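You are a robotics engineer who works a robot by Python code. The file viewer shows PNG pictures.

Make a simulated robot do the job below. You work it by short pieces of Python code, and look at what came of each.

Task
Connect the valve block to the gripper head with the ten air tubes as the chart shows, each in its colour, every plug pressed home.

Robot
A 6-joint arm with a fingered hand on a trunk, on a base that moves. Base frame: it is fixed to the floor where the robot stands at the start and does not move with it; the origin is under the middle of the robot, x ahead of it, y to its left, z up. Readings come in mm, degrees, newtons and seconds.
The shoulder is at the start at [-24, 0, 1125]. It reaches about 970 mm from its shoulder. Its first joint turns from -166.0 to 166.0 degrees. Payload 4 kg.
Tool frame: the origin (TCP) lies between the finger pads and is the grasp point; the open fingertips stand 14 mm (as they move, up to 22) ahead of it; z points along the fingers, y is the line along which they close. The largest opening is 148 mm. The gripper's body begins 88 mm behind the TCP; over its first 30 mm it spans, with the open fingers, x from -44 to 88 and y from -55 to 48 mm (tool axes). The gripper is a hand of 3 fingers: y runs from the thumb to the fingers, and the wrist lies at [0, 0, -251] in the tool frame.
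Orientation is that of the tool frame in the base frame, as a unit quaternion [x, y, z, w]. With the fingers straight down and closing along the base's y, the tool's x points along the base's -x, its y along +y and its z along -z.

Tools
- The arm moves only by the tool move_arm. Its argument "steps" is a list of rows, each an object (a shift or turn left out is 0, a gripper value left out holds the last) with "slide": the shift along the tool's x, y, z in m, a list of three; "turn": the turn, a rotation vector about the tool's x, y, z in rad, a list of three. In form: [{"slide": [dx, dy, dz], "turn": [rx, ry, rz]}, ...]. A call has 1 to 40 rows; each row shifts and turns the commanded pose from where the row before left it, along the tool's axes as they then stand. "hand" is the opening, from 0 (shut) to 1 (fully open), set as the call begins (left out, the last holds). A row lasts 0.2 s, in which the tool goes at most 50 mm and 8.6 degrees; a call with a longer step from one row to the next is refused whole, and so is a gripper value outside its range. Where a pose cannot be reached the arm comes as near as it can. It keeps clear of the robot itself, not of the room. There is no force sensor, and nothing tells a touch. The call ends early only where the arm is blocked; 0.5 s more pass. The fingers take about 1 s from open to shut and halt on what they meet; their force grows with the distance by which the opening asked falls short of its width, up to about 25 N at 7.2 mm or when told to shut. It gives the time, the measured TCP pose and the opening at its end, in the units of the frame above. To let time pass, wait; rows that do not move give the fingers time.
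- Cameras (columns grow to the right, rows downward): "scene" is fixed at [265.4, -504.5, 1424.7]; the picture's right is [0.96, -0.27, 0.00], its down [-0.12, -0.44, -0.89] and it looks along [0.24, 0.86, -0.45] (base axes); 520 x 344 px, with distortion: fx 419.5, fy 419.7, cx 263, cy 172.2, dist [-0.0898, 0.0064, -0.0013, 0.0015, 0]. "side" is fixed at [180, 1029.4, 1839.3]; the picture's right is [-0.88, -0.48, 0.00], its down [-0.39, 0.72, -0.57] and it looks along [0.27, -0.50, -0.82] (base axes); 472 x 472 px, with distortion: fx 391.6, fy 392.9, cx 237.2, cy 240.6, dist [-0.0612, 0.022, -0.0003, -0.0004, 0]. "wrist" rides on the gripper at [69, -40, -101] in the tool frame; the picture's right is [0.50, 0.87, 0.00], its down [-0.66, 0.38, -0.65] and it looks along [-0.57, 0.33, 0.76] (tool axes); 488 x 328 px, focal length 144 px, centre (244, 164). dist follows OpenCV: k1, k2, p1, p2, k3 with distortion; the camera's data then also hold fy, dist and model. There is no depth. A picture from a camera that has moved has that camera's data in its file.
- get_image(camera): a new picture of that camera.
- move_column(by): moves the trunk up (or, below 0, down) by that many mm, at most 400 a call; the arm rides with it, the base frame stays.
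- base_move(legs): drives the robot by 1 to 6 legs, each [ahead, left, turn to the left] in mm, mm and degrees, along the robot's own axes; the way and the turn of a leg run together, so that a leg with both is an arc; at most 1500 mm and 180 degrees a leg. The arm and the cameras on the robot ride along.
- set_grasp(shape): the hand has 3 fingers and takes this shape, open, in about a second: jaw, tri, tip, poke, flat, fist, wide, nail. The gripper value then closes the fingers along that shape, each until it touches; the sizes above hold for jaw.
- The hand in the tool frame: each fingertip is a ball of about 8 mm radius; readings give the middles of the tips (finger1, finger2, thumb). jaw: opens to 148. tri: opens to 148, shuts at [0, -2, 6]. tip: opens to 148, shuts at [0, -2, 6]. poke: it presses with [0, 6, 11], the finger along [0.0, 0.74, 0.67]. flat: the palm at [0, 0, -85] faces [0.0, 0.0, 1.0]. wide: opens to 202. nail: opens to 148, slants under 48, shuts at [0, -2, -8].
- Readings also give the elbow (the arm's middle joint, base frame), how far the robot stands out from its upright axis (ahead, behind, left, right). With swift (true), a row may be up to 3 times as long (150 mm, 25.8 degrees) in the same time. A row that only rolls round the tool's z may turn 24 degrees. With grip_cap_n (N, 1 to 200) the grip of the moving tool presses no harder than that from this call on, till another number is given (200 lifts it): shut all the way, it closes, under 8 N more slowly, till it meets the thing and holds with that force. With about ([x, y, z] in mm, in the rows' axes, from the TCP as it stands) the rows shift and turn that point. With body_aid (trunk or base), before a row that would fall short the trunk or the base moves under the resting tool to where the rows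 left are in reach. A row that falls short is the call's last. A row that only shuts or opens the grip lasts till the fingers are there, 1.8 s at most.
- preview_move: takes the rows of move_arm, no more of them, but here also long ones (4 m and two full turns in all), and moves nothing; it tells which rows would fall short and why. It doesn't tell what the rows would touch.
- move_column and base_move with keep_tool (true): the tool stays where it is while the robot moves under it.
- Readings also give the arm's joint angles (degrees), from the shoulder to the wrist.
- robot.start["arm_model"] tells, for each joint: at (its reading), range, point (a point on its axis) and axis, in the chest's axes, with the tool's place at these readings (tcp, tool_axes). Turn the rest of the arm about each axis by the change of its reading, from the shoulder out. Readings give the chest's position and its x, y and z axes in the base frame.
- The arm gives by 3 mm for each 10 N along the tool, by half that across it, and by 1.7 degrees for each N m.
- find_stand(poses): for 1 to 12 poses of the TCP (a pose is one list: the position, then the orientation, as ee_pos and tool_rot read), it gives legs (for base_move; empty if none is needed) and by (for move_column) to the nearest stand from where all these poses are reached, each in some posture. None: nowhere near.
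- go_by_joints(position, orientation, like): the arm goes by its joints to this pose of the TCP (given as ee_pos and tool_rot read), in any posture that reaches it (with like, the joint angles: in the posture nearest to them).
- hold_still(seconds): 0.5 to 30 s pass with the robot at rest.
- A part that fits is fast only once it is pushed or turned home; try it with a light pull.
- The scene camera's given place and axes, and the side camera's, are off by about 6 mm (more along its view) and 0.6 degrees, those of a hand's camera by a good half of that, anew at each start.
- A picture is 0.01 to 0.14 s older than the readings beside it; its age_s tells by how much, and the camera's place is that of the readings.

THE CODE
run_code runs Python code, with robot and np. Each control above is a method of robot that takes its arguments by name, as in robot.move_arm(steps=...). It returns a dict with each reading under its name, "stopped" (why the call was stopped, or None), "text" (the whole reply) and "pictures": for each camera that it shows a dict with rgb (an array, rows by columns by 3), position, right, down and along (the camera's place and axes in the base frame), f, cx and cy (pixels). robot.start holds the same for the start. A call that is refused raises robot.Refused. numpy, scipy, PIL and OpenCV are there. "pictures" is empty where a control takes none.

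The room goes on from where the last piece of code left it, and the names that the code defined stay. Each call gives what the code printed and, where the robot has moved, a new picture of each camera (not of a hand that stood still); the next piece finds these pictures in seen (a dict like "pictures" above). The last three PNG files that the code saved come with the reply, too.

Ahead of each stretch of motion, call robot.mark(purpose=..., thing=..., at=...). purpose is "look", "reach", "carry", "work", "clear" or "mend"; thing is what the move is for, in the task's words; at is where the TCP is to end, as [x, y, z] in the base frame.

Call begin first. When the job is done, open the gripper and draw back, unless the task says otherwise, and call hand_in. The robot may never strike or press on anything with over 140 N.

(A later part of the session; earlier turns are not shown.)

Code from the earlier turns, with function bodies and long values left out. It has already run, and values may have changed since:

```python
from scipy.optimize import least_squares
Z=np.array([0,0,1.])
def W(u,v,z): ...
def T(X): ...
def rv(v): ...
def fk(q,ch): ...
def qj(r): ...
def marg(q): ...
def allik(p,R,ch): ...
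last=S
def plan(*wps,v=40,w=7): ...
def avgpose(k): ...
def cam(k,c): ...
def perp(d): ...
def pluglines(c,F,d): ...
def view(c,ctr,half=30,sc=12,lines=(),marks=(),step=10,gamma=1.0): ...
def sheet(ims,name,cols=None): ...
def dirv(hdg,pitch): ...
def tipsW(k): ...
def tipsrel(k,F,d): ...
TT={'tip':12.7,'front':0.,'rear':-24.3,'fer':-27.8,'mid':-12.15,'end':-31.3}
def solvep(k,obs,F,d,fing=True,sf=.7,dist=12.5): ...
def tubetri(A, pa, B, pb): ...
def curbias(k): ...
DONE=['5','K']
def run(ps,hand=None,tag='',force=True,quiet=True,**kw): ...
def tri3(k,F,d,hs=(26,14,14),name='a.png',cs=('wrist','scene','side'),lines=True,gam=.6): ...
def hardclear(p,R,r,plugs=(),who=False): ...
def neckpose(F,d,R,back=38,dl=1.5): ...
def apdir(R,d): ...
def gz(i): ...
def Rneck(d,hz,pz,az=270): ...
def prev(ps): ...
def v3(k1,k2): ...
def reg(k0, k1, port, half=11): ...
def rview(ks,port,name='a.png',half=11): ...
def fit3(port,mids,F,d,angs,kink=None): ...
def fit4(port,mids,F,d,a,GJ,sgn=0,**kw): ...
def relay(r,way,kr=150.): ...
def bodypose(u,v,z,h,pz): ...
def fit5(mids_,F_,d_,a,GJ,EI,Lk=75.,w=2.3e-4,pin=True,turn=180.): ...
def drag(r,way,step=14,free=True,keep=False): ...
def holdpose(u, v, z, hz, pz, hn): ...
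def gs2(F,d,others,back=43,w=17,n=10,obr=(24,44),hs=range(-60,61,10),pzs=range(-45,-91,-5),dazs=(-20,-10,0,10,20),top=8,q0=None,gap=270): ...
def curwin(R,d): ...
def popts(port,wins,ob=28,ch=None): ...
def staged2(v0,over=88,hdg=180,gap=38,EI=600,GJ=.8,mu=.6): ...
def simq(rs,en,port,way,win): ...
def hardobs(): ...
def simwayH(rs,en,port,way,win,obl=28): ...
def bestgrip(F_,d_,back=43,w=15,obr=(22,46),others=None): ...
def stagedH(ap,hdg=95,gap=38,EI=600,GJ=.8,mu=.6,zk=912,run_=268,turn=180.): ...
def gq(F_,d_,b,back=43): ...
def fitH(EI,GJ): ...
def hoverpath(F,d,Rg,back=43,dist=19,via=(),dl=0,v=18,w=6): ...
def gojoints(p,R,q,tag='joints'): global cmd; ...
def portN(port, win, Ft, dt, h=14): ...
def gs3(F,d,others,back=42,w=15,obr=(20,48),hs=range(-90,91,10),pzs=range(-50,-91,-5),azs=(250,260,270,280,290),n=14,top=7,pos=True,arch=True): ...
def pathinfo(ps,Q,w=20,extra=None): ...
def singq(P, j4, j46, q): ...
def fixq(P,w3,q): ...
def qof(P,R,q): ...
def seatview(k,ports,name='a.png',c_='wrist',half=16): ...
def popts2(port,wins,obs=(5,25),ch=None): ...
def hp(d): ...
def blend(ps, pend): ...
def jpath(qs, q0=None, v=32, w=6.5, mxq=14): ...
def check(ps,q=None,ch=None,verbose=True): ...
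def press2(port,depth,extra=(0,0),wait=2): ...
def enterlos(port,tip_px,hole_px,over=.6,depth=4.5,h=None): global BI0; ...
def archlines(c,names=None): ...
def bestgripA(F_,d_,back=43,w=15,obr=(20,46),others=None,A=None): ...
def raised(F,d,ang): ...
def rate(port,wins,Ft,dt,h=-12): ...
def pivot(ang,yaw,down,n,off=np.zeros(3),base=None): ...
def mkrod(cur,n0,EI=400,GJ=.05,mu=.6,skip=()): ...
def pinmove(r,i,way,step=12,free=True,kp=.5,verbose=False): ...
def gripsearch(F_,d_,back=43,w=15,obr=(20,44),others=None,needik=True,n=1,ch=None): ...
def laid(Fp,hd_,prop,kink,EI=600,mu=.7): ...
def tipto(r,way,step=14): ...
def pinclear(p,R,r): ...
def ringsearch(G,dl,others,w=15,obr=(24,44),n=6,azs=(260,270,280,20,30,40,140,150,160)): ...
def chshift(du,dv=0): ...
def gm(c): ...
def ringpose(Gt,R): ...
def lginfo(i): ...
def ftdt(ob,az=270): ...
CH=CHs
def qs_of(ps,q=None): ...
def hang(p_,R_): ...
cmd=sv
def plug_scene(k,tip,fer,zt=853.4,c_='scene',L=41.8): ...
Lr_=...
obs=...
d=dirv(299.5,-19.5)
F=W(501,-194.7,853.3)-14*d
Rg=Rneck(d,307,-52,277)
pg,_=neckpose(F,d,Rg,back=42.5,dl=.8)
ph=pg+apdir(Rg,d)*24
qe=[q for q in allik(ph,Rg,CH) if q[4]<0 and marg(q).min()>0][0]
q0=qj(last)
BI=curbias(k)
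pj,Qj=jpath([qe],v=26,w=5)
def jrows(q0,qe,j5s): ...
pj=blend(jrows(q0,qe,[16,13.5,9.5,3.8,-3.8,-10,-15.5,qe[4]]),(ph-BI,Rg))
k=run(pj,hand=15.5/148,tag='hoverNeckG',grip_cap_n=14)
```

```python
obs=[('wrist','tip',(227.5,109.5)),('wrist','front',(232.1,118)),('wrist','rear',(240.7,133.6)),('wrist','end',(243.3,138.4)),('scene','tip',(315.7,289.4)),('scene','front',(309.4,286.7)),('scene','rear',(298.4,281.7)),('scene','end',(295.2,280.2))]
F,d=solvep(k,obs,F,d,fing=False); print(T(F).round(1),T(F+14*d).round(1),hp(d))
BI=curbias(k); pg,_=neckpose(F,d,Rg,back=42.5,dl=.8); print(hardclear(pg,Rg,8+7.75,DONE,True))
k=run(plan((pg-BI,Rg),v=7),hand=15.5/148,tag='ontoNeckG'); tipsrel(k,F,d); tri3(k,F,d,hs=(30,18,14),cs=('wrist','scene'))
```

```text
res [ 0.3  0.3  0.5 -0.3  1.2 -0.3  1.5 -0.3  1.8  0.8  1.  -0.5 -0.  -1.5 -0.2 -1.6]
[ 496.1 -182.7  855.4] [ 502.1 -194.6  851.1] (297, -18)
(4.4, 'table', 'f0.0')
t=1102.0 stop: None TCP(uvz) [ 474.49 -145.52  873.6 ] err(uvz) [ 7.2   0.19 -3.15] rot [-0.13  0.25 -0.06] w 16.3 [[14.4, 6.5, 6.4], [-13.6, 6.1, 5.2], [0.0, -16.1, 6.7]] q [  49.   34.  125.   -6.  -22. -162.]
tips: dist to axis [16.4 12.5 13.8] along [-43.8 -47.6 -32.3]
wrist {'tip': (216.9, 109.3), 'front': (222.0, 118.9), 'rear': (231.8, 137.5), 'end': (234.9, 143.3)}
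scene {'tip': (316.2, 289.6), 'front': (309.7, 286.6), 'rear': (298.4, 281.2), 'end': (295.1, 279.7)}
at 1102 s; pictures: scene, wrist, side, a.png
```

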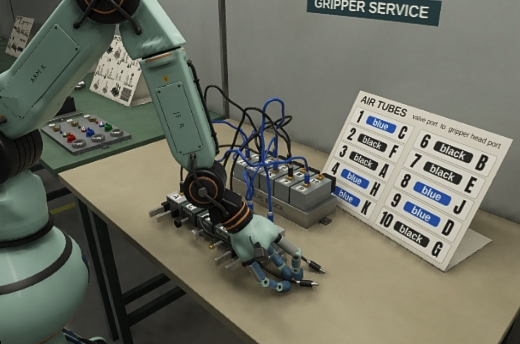

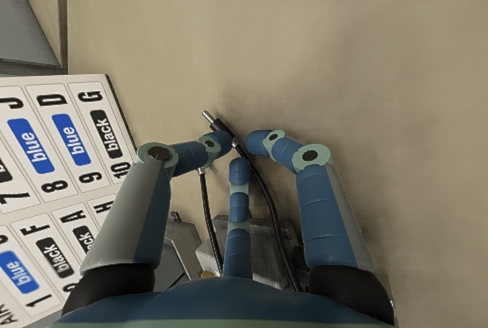

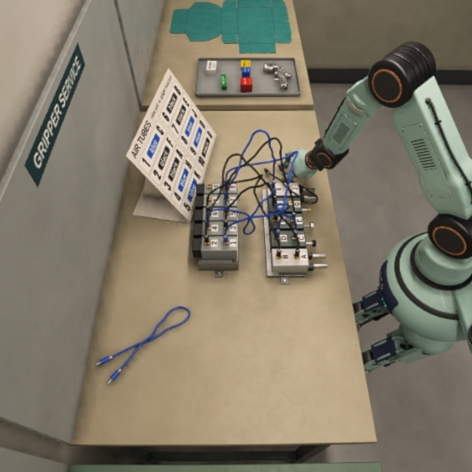

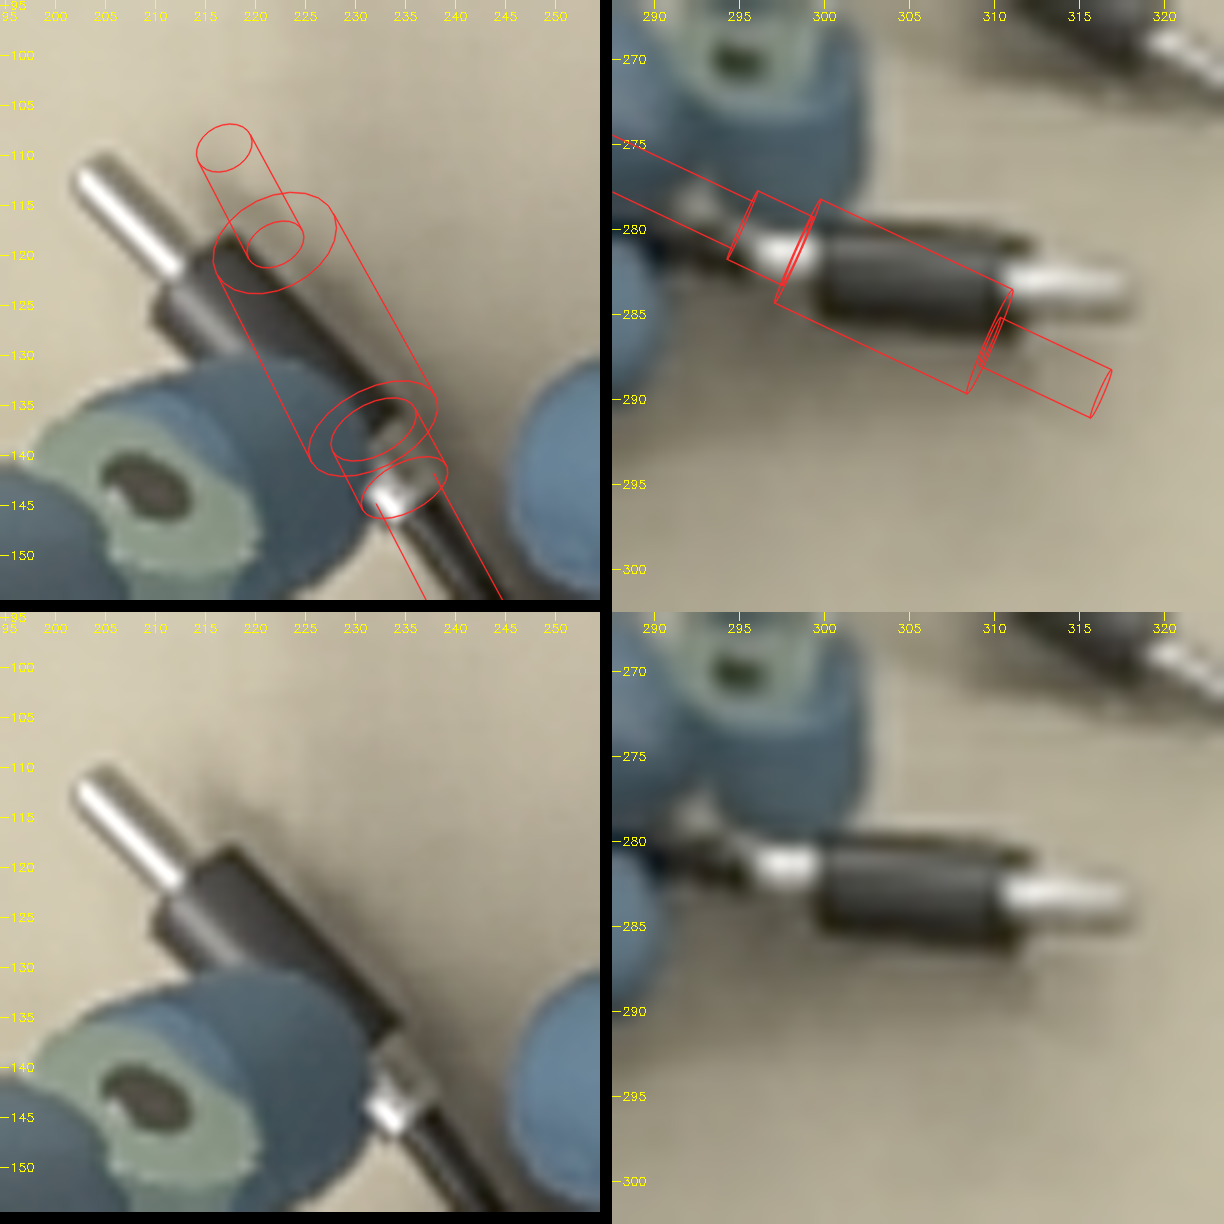

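```python
obs=[('wrist','tip',(204.3,112.2)),('wrist','front',(213.8,122.3)),('wrist','end',(234.8,144)),('scene','tip',(317.7,283.8)),('scene','front',(311.6,283.4)),('scene','rear',(299.6,282.3)),('scene','end',(296.1,281.6))]
F,d=solvep(k,obs,F,d,fing=False); print(T(F).round(1),T(F+14*d).round(1),hp(d)); tipsrel(k,F,d); print(T(tipsW(k)).round(1))
p,R=avgpose(k); print('neck in tool',[(R.T@(F-s*d-p)).round(1).tolist() for s in (31,42,52)])
Lq=tubetri(cam(k,'scene'),[(292,280.5),(275,272),(262,265)],cam(k,'wrist'),[(238,147),(248,160),(258,175),(268,195),(278,225),(287,255),(297,285)])
print((Lq-p)@R)
sheet([view(cam(k,'scene'),(285,270),35,12,gamma=.7,step=5),view(cam(k,'wrist'),(245,160),45,10,gamma=.7,step=10)],'a.png',2)
```

```text
res [ 0.5 -0.8  1.2 -1.   3.7  0.6  3.  -0.6  0.1 -1.6  0.4 -2.   0.7 -0.9]
[ 501.9 -182.4  860.9] [ 508.  -194.8  863. ] (296, 8)
tips: dist to axis [23.6 14.4 22.4] along [-44.4 -47.3 -26. ]
[[ 462.6 -151.2  863.9]
 [ 485.9 -135.9  866.9]
 [ 483.6 -159.2  878.4]]
neck in tool [[-4.9, -1.4, 23.7], [-6.0, 8.2, 18.4], [-6.9, 16.9, 13.6]]
(292, 280.5) [ 488. -144.  852.] 0.1
(275, 272) [ 457. -125.  881.] 0.2
(262, 265) [458. -88. 877.] 0.3
[[-10.26   9.28  21.49]
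 [  3.9   15.93 -21.95]
 [-16.03  43.72 -36.58]]
at 1102 s; pictures: a.png
```

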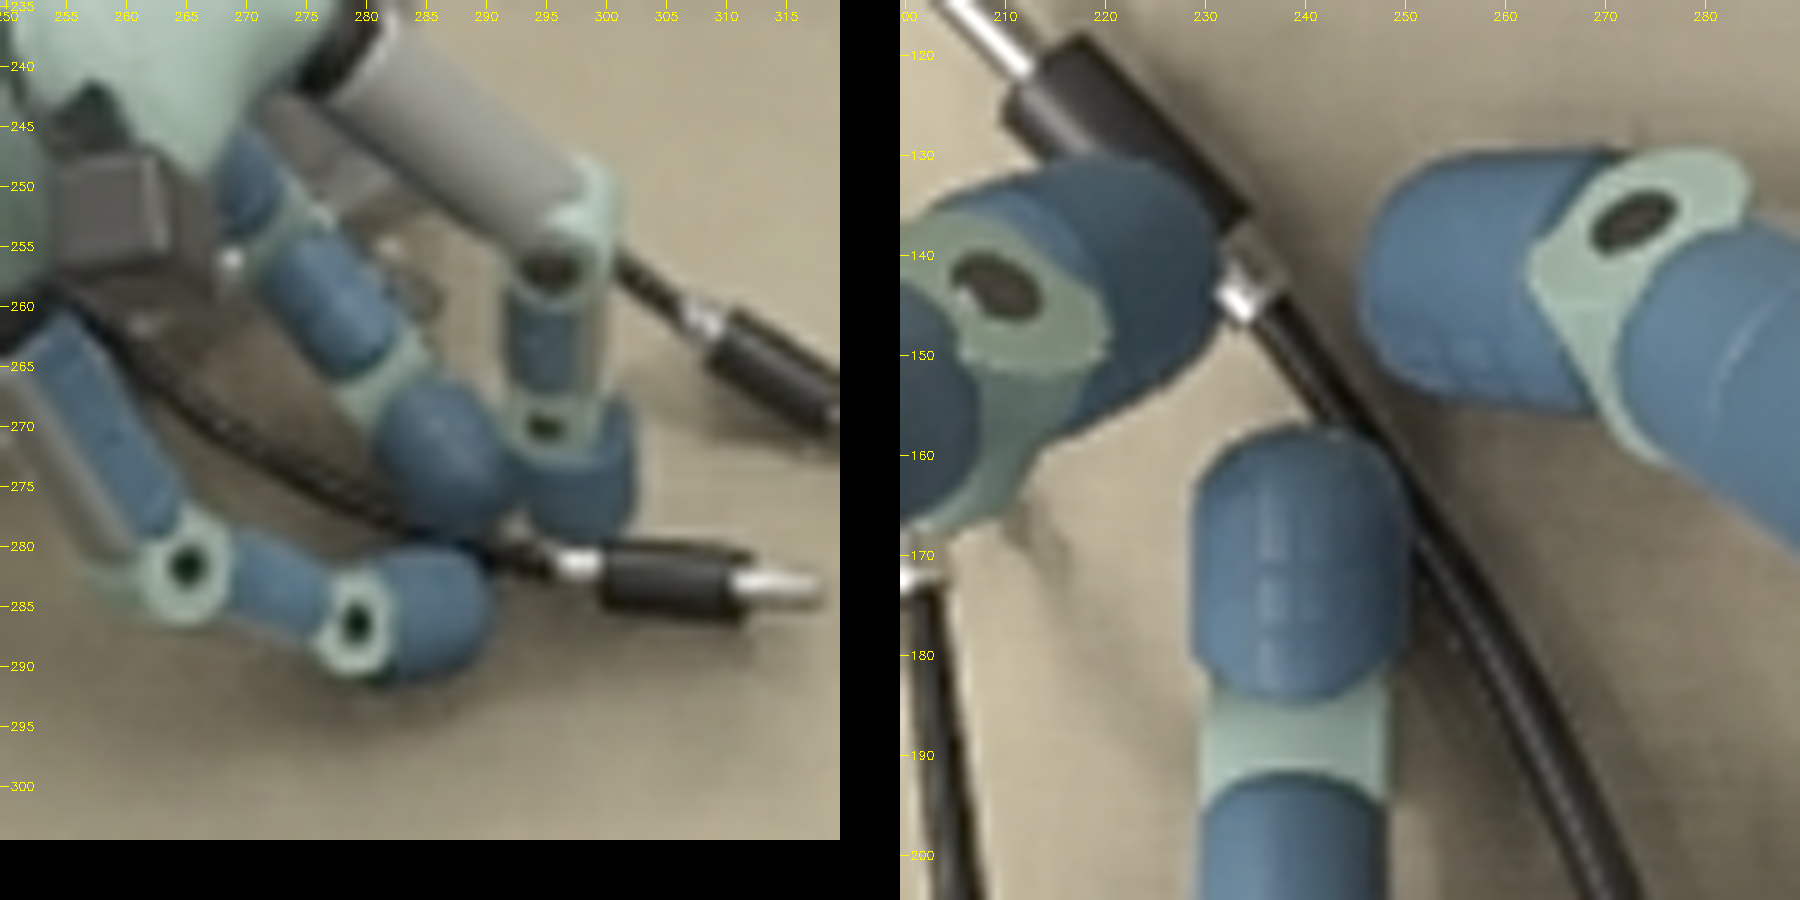

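```python
def solvet(k,obs,F,d,zt=850.3):
    a,b=perp(d); cs={o[0]:cam(k,o[0]) for o in obs}
    def Fd(x):
        dd=d+a*x[3]/20+b*x[4]/20; return F+x[:3],dd/np.linalg.norm(dd)
    def f(x):
        F_,d_=Fd(x); r=[]
        for o in obs: r+=list((cs[o[0]].proj(F_+d_*TT[o[1]])-o[2])/np.array(o[3] if len(o)>3 else .5))
        c=np.sqrt(1-d_[2]**2); low=min((F_+14*d_)[2]-3*c,F_[2]-6.5*c,(F_-24.3*d_)[2]-6.5*c); return np.r_[r,(low-zt)/.4,x*.01]
    s_=least_squares(f,np.zeros(5)); print('res',s_.fun[:-5].round(1)); F_,d_=Fd(s_.x); print(T(F_).round(1),hp(d_)); return F_,d_
d=dirv(315,-10); F=W(504,-175,857)
F,d=solvet(k,obs,F,d); tipsrel(k,F,d); print('neck in tool',[(R.T@(F-s*d-p)).round(1).tolist() for s in (31,42,52)], last['fingertips'])
tri3(k,F,d,hs=(30,18,14))
```

```text
res [ 0.1 -0.3  0.6 -0.6  2.6  0.9  2.4 -0.3  0.7 -1.   0.9 -1.4  1.1 -0.7  0.4]
[ 502.8 -182.4  860.4] (296, 8)
tips: dist to axis [24.7 14.5 23.2] along [-44.7 -47.8 -26.4]
neck in tool [[-5.8, -1.6, 24.4], [-6.9, 8.0, 19.1], [-7.9, 16.7, 14.3]] [[14.4, 6.5, 6.4], [-13.6, 6.1, 5.2], [0.0, -16.1, 6.7]]
wrist {'tip': (204.3, 112.0), 'front': (214.1, 122.0), 'rear': (231.2, 139.4), 'end': (236.1, 144.5)}
scene {'tip': (318.9, 283.6), 'front': (311.9, 282.9), 'rear': (300.0, 281.6), 'end': (296.7, 281.2)}
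side {'tip': (276.7, 162.3), 'front': (278.6, 165.2), 'rear': (282.0, 170.4), 'end': (282.9, 171.9)}
at 1102 s; pictures: a.png
```

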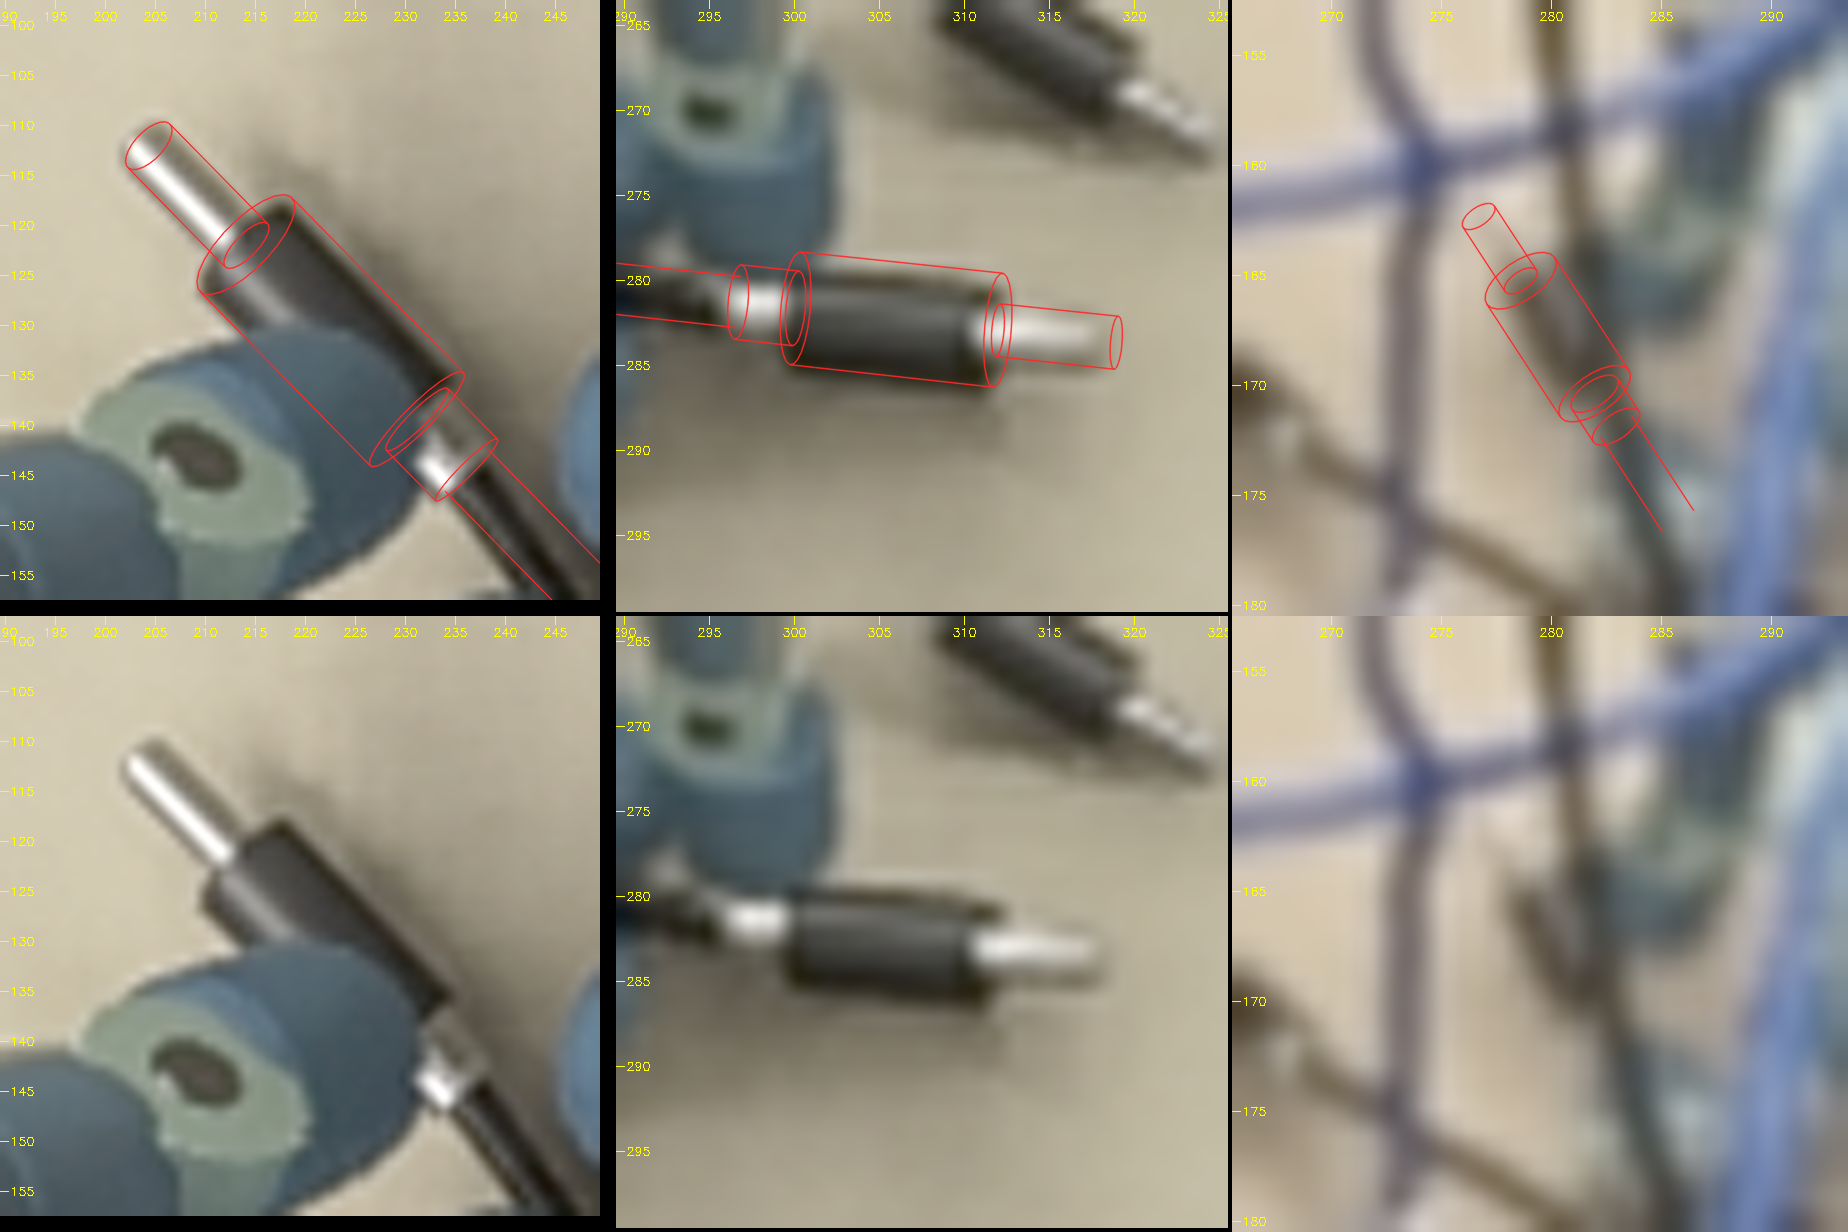

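```python
p,R=cmd; sx=-R[:,0]*[1,1,0]; sx/=np.linalg.norm(sx)
robot.mark(purpose='mend',thing='free the tube from under the finger',at=[float(x) for x in p+BI+Z*9+sx*5])
k=run([(p+Z*4+sx*1.5,R),(p+Z*8+sx*3.5,R),(p+Z*9+sx*5,R)],tag='easeG')
d=dirv(299.5,-19.5); F=W(501,-194.7,853.3)-14*d
tri3(k,F,d,hs=(36,22,14))
```

```text
t=1102.9 stop: None TCP(uvz) [ 479.86 -142.69  882.4 ] err(uvz) [ 8.34  0.36 -3.35] rot [-0.13  0.25 -0.06] w 15.6 [[14.4, 6.5, 6.4], [-13.8, 9.4, 5.9], [0.0, -16.1, 6.7]] q [  49.   32.  125.   -4.  -21. -163.]
wrist {'tip': (223.3, 104.0), 'front': (228.6, 112.8), 'rear': (238.8, 130.0), 'end': (242.1, 135.4)}
scene {'tip': (316.0, 289.1), 'front': (309.5, 286.1), 'rear': (298.1, 280.8), 'end': (294.9, 279.3)}
side {'tip': (278.7, 164.2), 'front': (280.9, 165.6), 'rear': (284.8, 168.0), 'end': (285.9, 168.7)}
at 1103 s; pictures: scene, wrist, side, a.png
```

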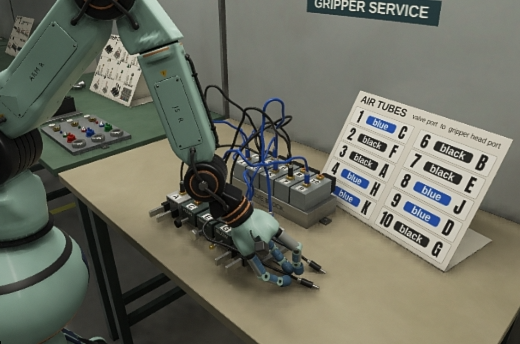

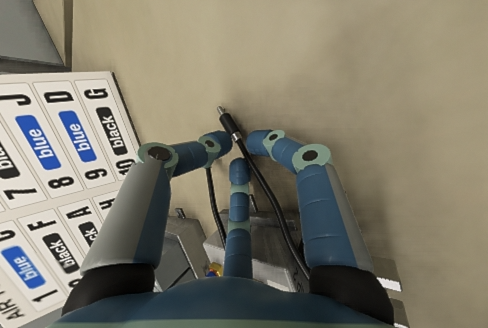

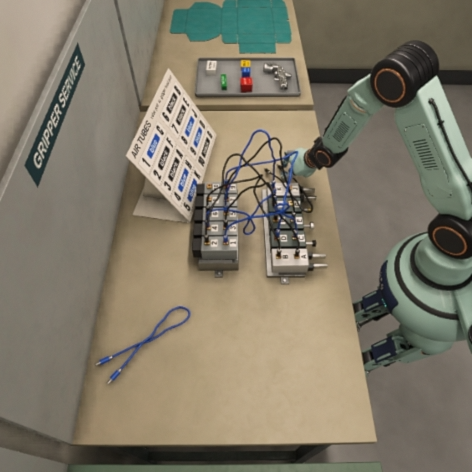

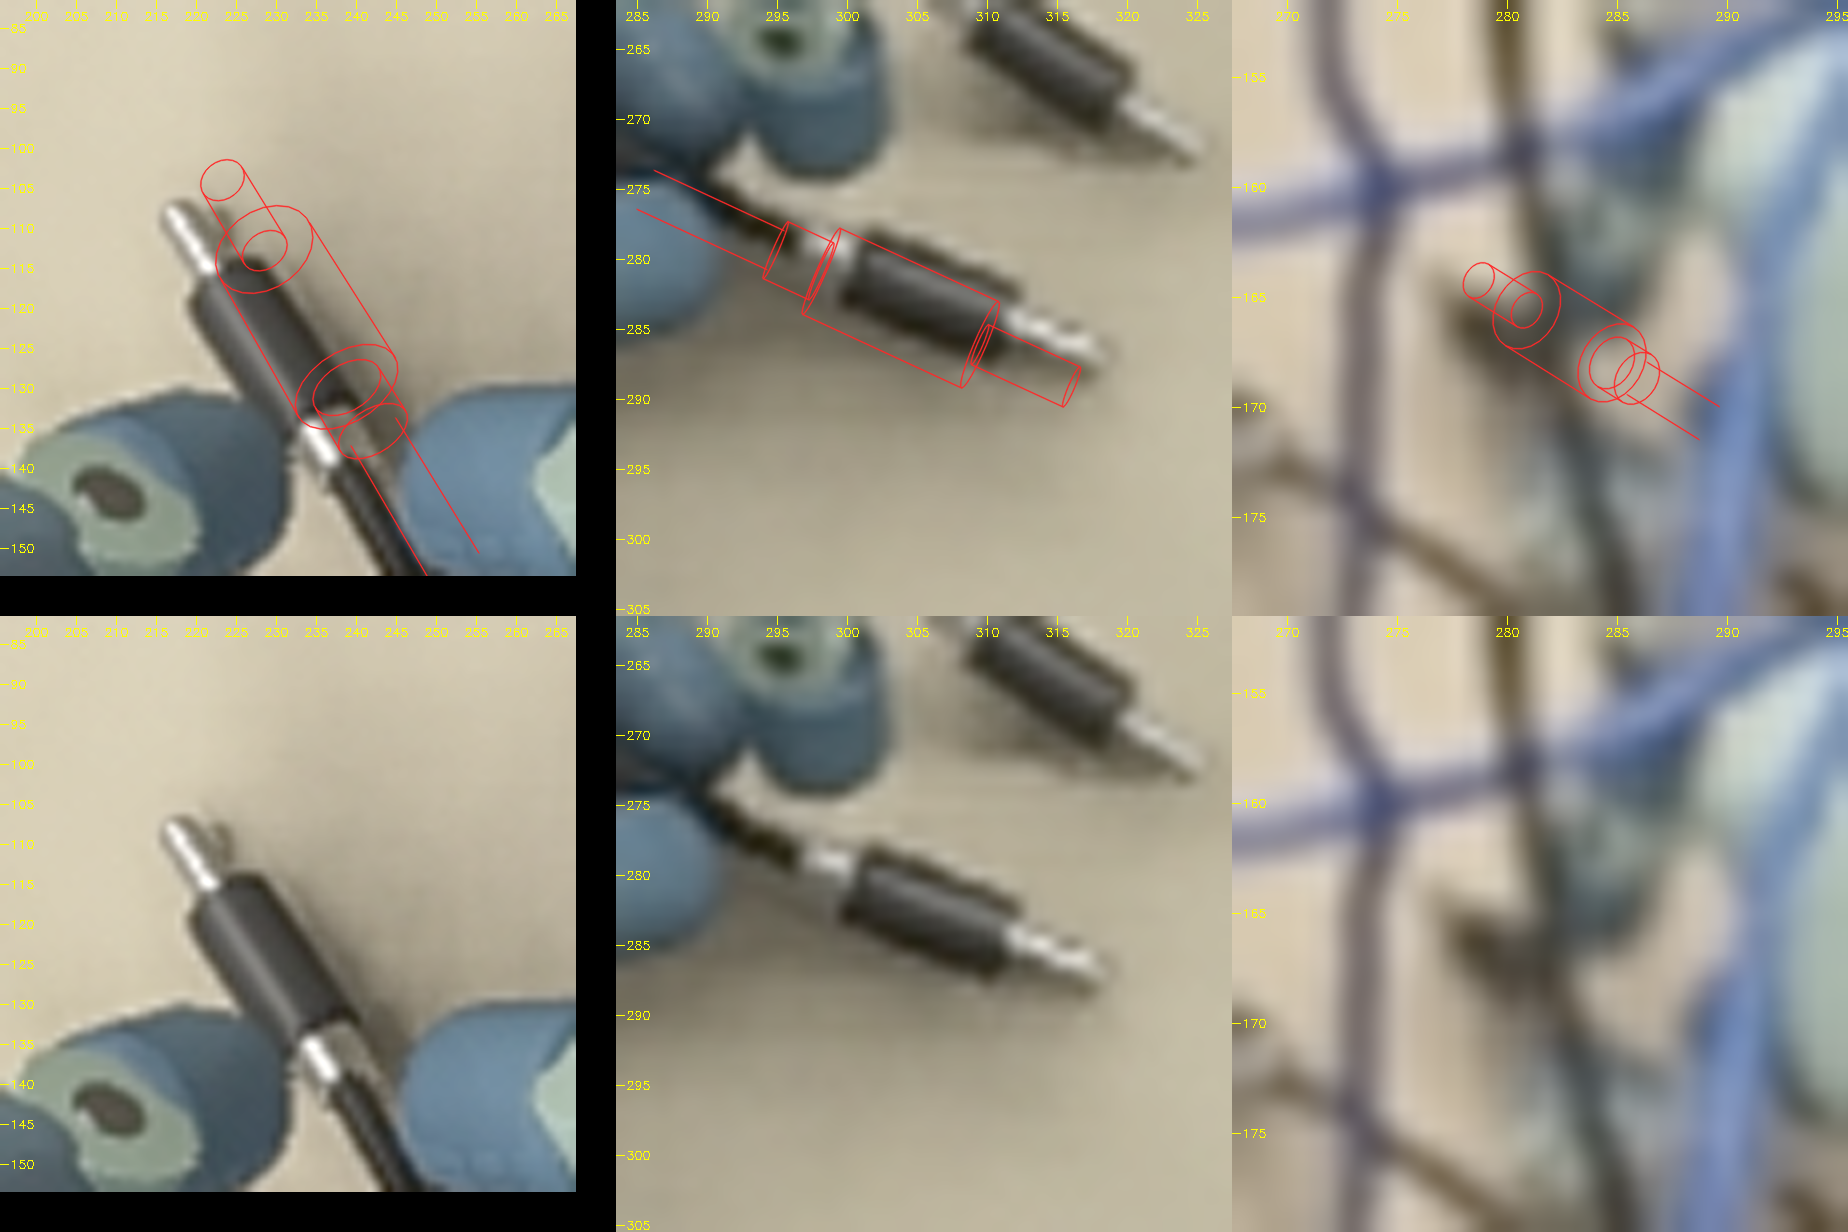

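```python
obs=[('wrist','tip',(218.3,108.9)),('wrist','front',(223.7,117.5)),('wrist','rear',(233.8,133.6)),('wrist','end',(237.2,139)),('scene','tip',(317.5,286.9)),('scene','front',(311.2,284.6)),('scene','rear',(300.2,280.3)),('scene','end',(297,279)),('side','tip',(276.7,164.3),1.)]
F,d=solvet(k,obs,F,d); tipsrel(k,F,d); p,R=avgpose(k); print('neck in tool',[(R.T@(F-s*d-p)).round(1).tolist() for s in (31,42,52)], last['fingertips'])
Rg=R; pg,_=neckpose(F,d,Rg,back=42.5,dl=.8); print(T(pg-p).round(1), (R.T@(pg-p)).round(1), hardclear(pg,Rg,8+7.75,DONE,True))
tp=pg+np.array(last['fingertips'])@R.T; q=tp-F; print(np.linalg.norm(q-np.outer(q@d,d),axis=1).round(1))
cc=cam(k,'wrist'); sheet([view(cc,(245,150),45,10,pluglines(cc,F,d)+[cc.proj(np.array([F-30*d,F-90*d]))],gamma=.7,step=10),view(cam(k,'scene'),(285,270),35,12,[cam(k,'scene').proj(np.array([F-30*d,F-90*d]))],gamma=.7,step=5)],'a.png',2)
```

```text
res [ 0.2 -0.3  0.3 -0.6  1.1 -0.   0.9 -0.5  1.6 -0.4  0.9 -1.2 -0.  -2.  -0.2 -2.1 -0.5  0.3 -0.5]
[ 503.  -181.8  857.1] (301, -17)
tips: dist to axis [13.9 14.3 19.7] along [-50.  -53.2 -37.4]
neck in tool [[1.4, -3.7, 23.2], [0.9, 2.6, 14.2], [0.5, 8.4, 6.0]] [[14.4, 6.5, 6.4], [-13.8, 9.4, 5.9], [0.0, -16.1, 6.7]]
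[ 1.2 -2.9 -7.5] [1.  2.1 7.8] (5.7, 'table', 'f0.0')
[15.4 15.2 13.4]
at 1103 s; pictures: a.png
```

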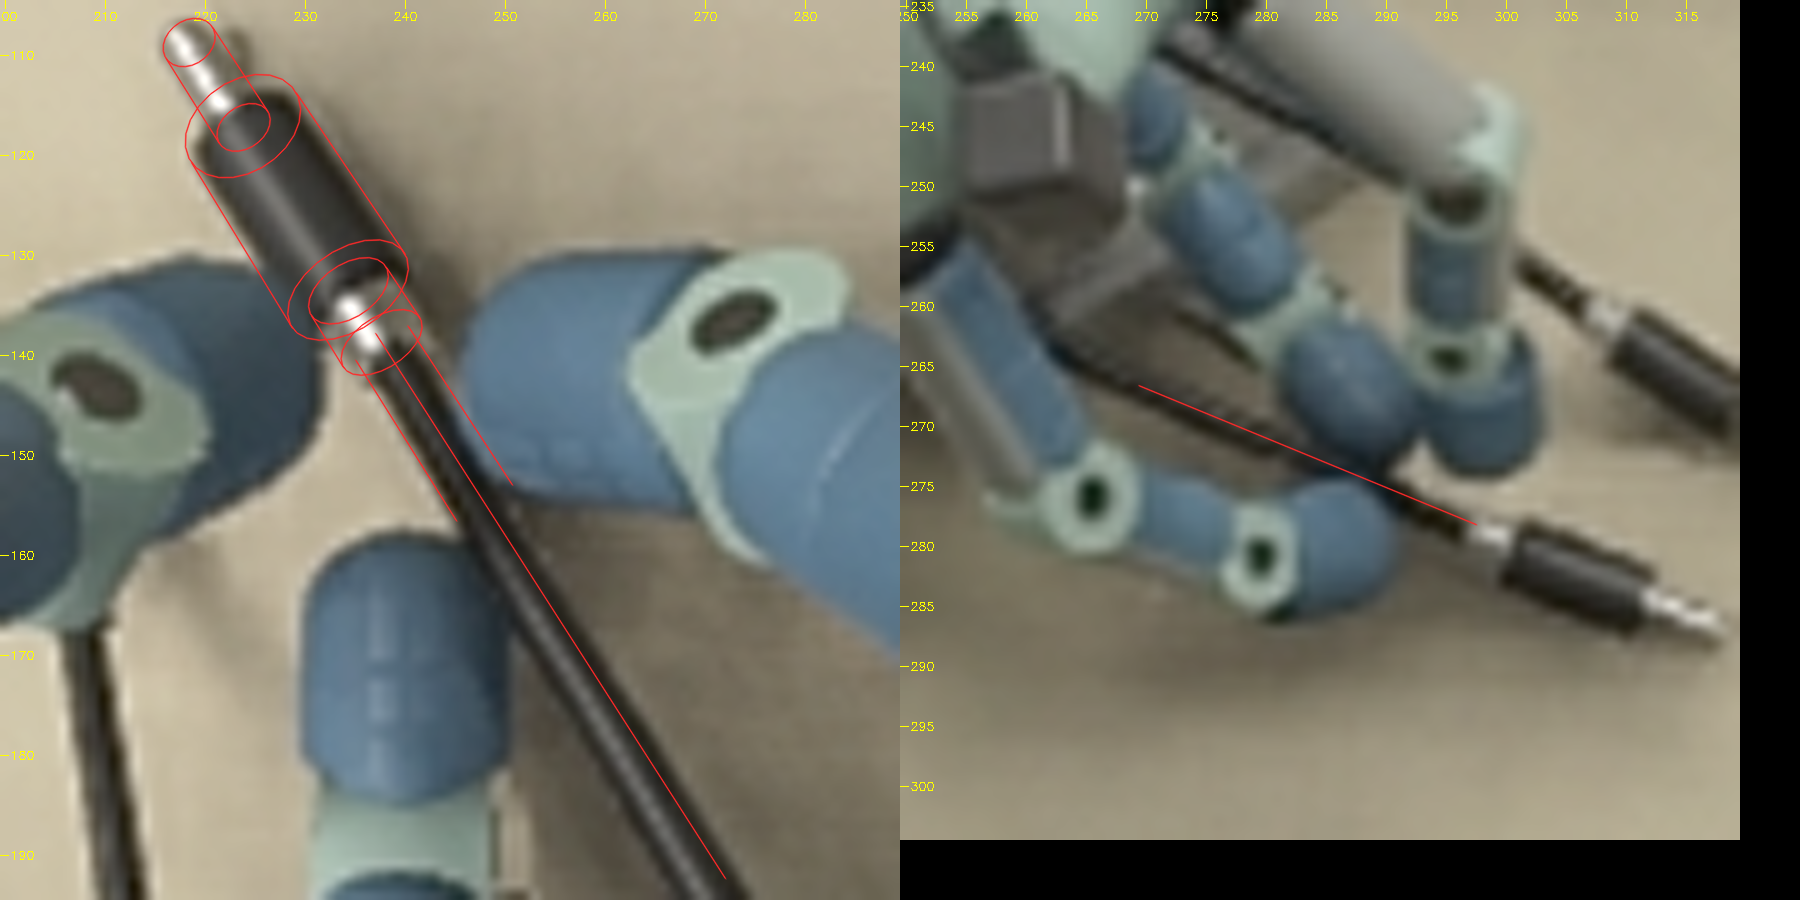

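```python
p,R=cmd; g=(p+R@np.array([-.3,2.1,7.8]),R)
robot.mark(purpose='reach',thing='first plug of the black tube 10-G',at=[float(x) for x in g[0]+BI])
k=run(plan(g,v=4.5),tag='ontoNeckG2'); tipsrel(k,F,d); tri3(k,F,d,hs=(36,22,14),cs=('wrist','scene'))
```

```text
t=1103.8 stop: None TCP(uvz) [ 482.87 -144.27  875.5 ] err(uvz) [ 9.03  1.01 -2.84] rot [-0.13  0.25 -0.06] w 15.5 [[14.4, 6.5, 6.4], [-13.8, 8.8, 6.7], [0.0, -16.1, 6.7]] q [  48.   34.  124.   -4.  -21. -163.]
tips: dist to axis [13.2 17.  14.1] along [-43.9 -46.1 -31.3]
wrist {'tip': (216.7, 110.2), 'front': (222.4, 119.1), 'rear': (233.3, 136.6), 'end': (236.8, 142.1)}
scene {'tip': (318.3, 286.7), 'front': (311.7, 284.0), 'rear': (300.2, 279.3), 'end': (296.9, 277.9)}
at 1104 s; pictures: scene, wrist, side, a.png
```

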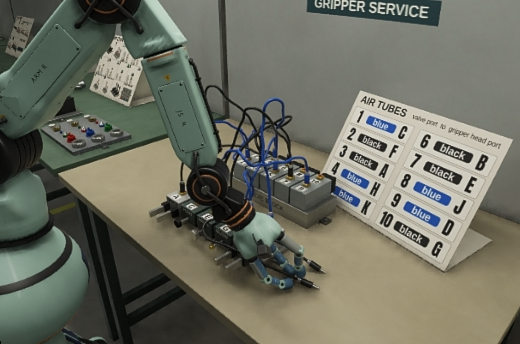

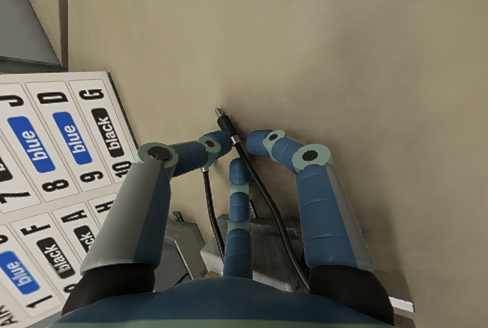

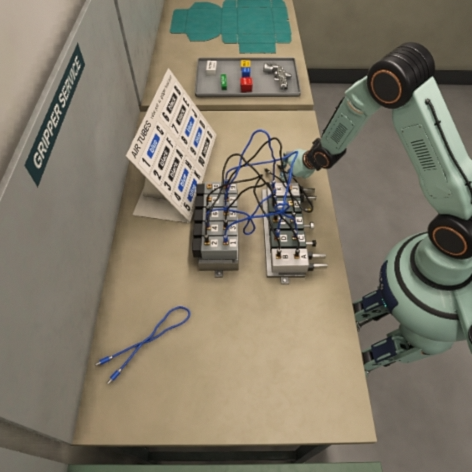

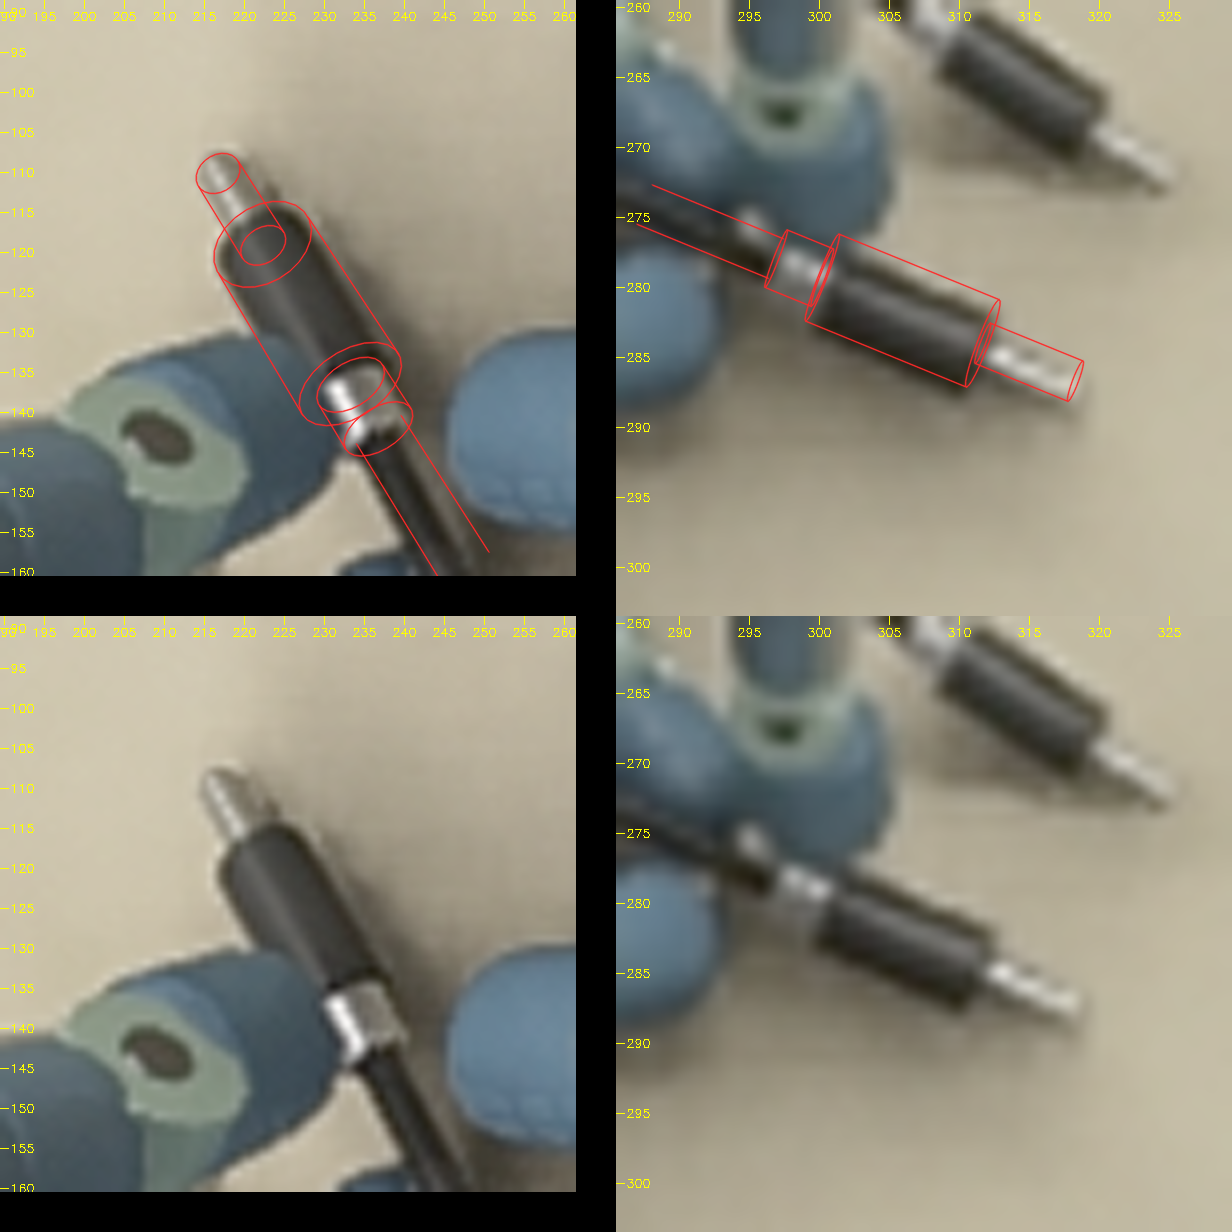

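```python
def ringarc(F,d,ang=10,n=4,lag=1,backoff=1.2,shift=np.zeros(3)):
    p,R=cmd; E=F+14*d; G=p+BI+6*R[:,2]; ax=np.cross(d,R[:,2]); ax/=np.linalg.norm(ax); o=[]
    for t in [0]*lag+list(np.arange(1,n+1)/n):
        Q=rv(ax*np.radians(ang*t)); o.append((E+Q@(G-E-d*backoff*t)-6*R[:,2]-BI+shift*t,R))
    return o,rv(ax*np.radians(ang))@d
BI=curbias(k); ps,d2=ringarc(F,d,10,4,1,shift=cmd[1][:,0]*1.2); print([T(p_+BI).round(1).tolist() for p_,_ in ps],hp(d2))
k=run(ps,hand=7.5/148,tag='ringG',grip_cap_n=14); E_=F+14*d; d=d2; F=E_-14*d; tipsrel(k,F,d); tri3(k,F,d,hs=(36,22,14))
```

```text
[[482.6, -144.4, 875.1], [482.4, -145.1, 877.4], [482.2, -146.0, 879.8], [482.1, -146.9, 882.1], [482.0, -147.9, 884.3]] (302, -27)
t=1106.3 stop: None TCP(uvz) [ 481.54 -147.87  884.5 ] err(uvz) [ 8.3   0.93 -3.07] rot [-0.13  0.25 -0.06] w 11.6 [[8.1, 3.3, 3.7], [-8.9, 2.7, 3.8], [-0.3, -9.2, 2.8]] q [  49.   33.  124.   -6.  -20. -162.]
tips: dist to axis [ 8.1  9.  10.6] along [-45.7 -45.9 -41.5]
wrist {'tip': (223.1, 113.6), 'front': (226.8, 121.7), 'rear': (234.2, 137.7), 'end': (236.6, 142.9)}
scene {'tip': (318.3, 286.7), 'front': (312.2, 283.3), 'rear': (301.5, 277.4), 'end': (298.4, 275.6)}
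side {'tip': (276.2, 164.6), 'front': (278.5, 165.4), 'rear': (282.4, 166.8), 'end': (283.6, 167.3)}
at 1106 s; pictures: scene, wrist, side, a.png
```

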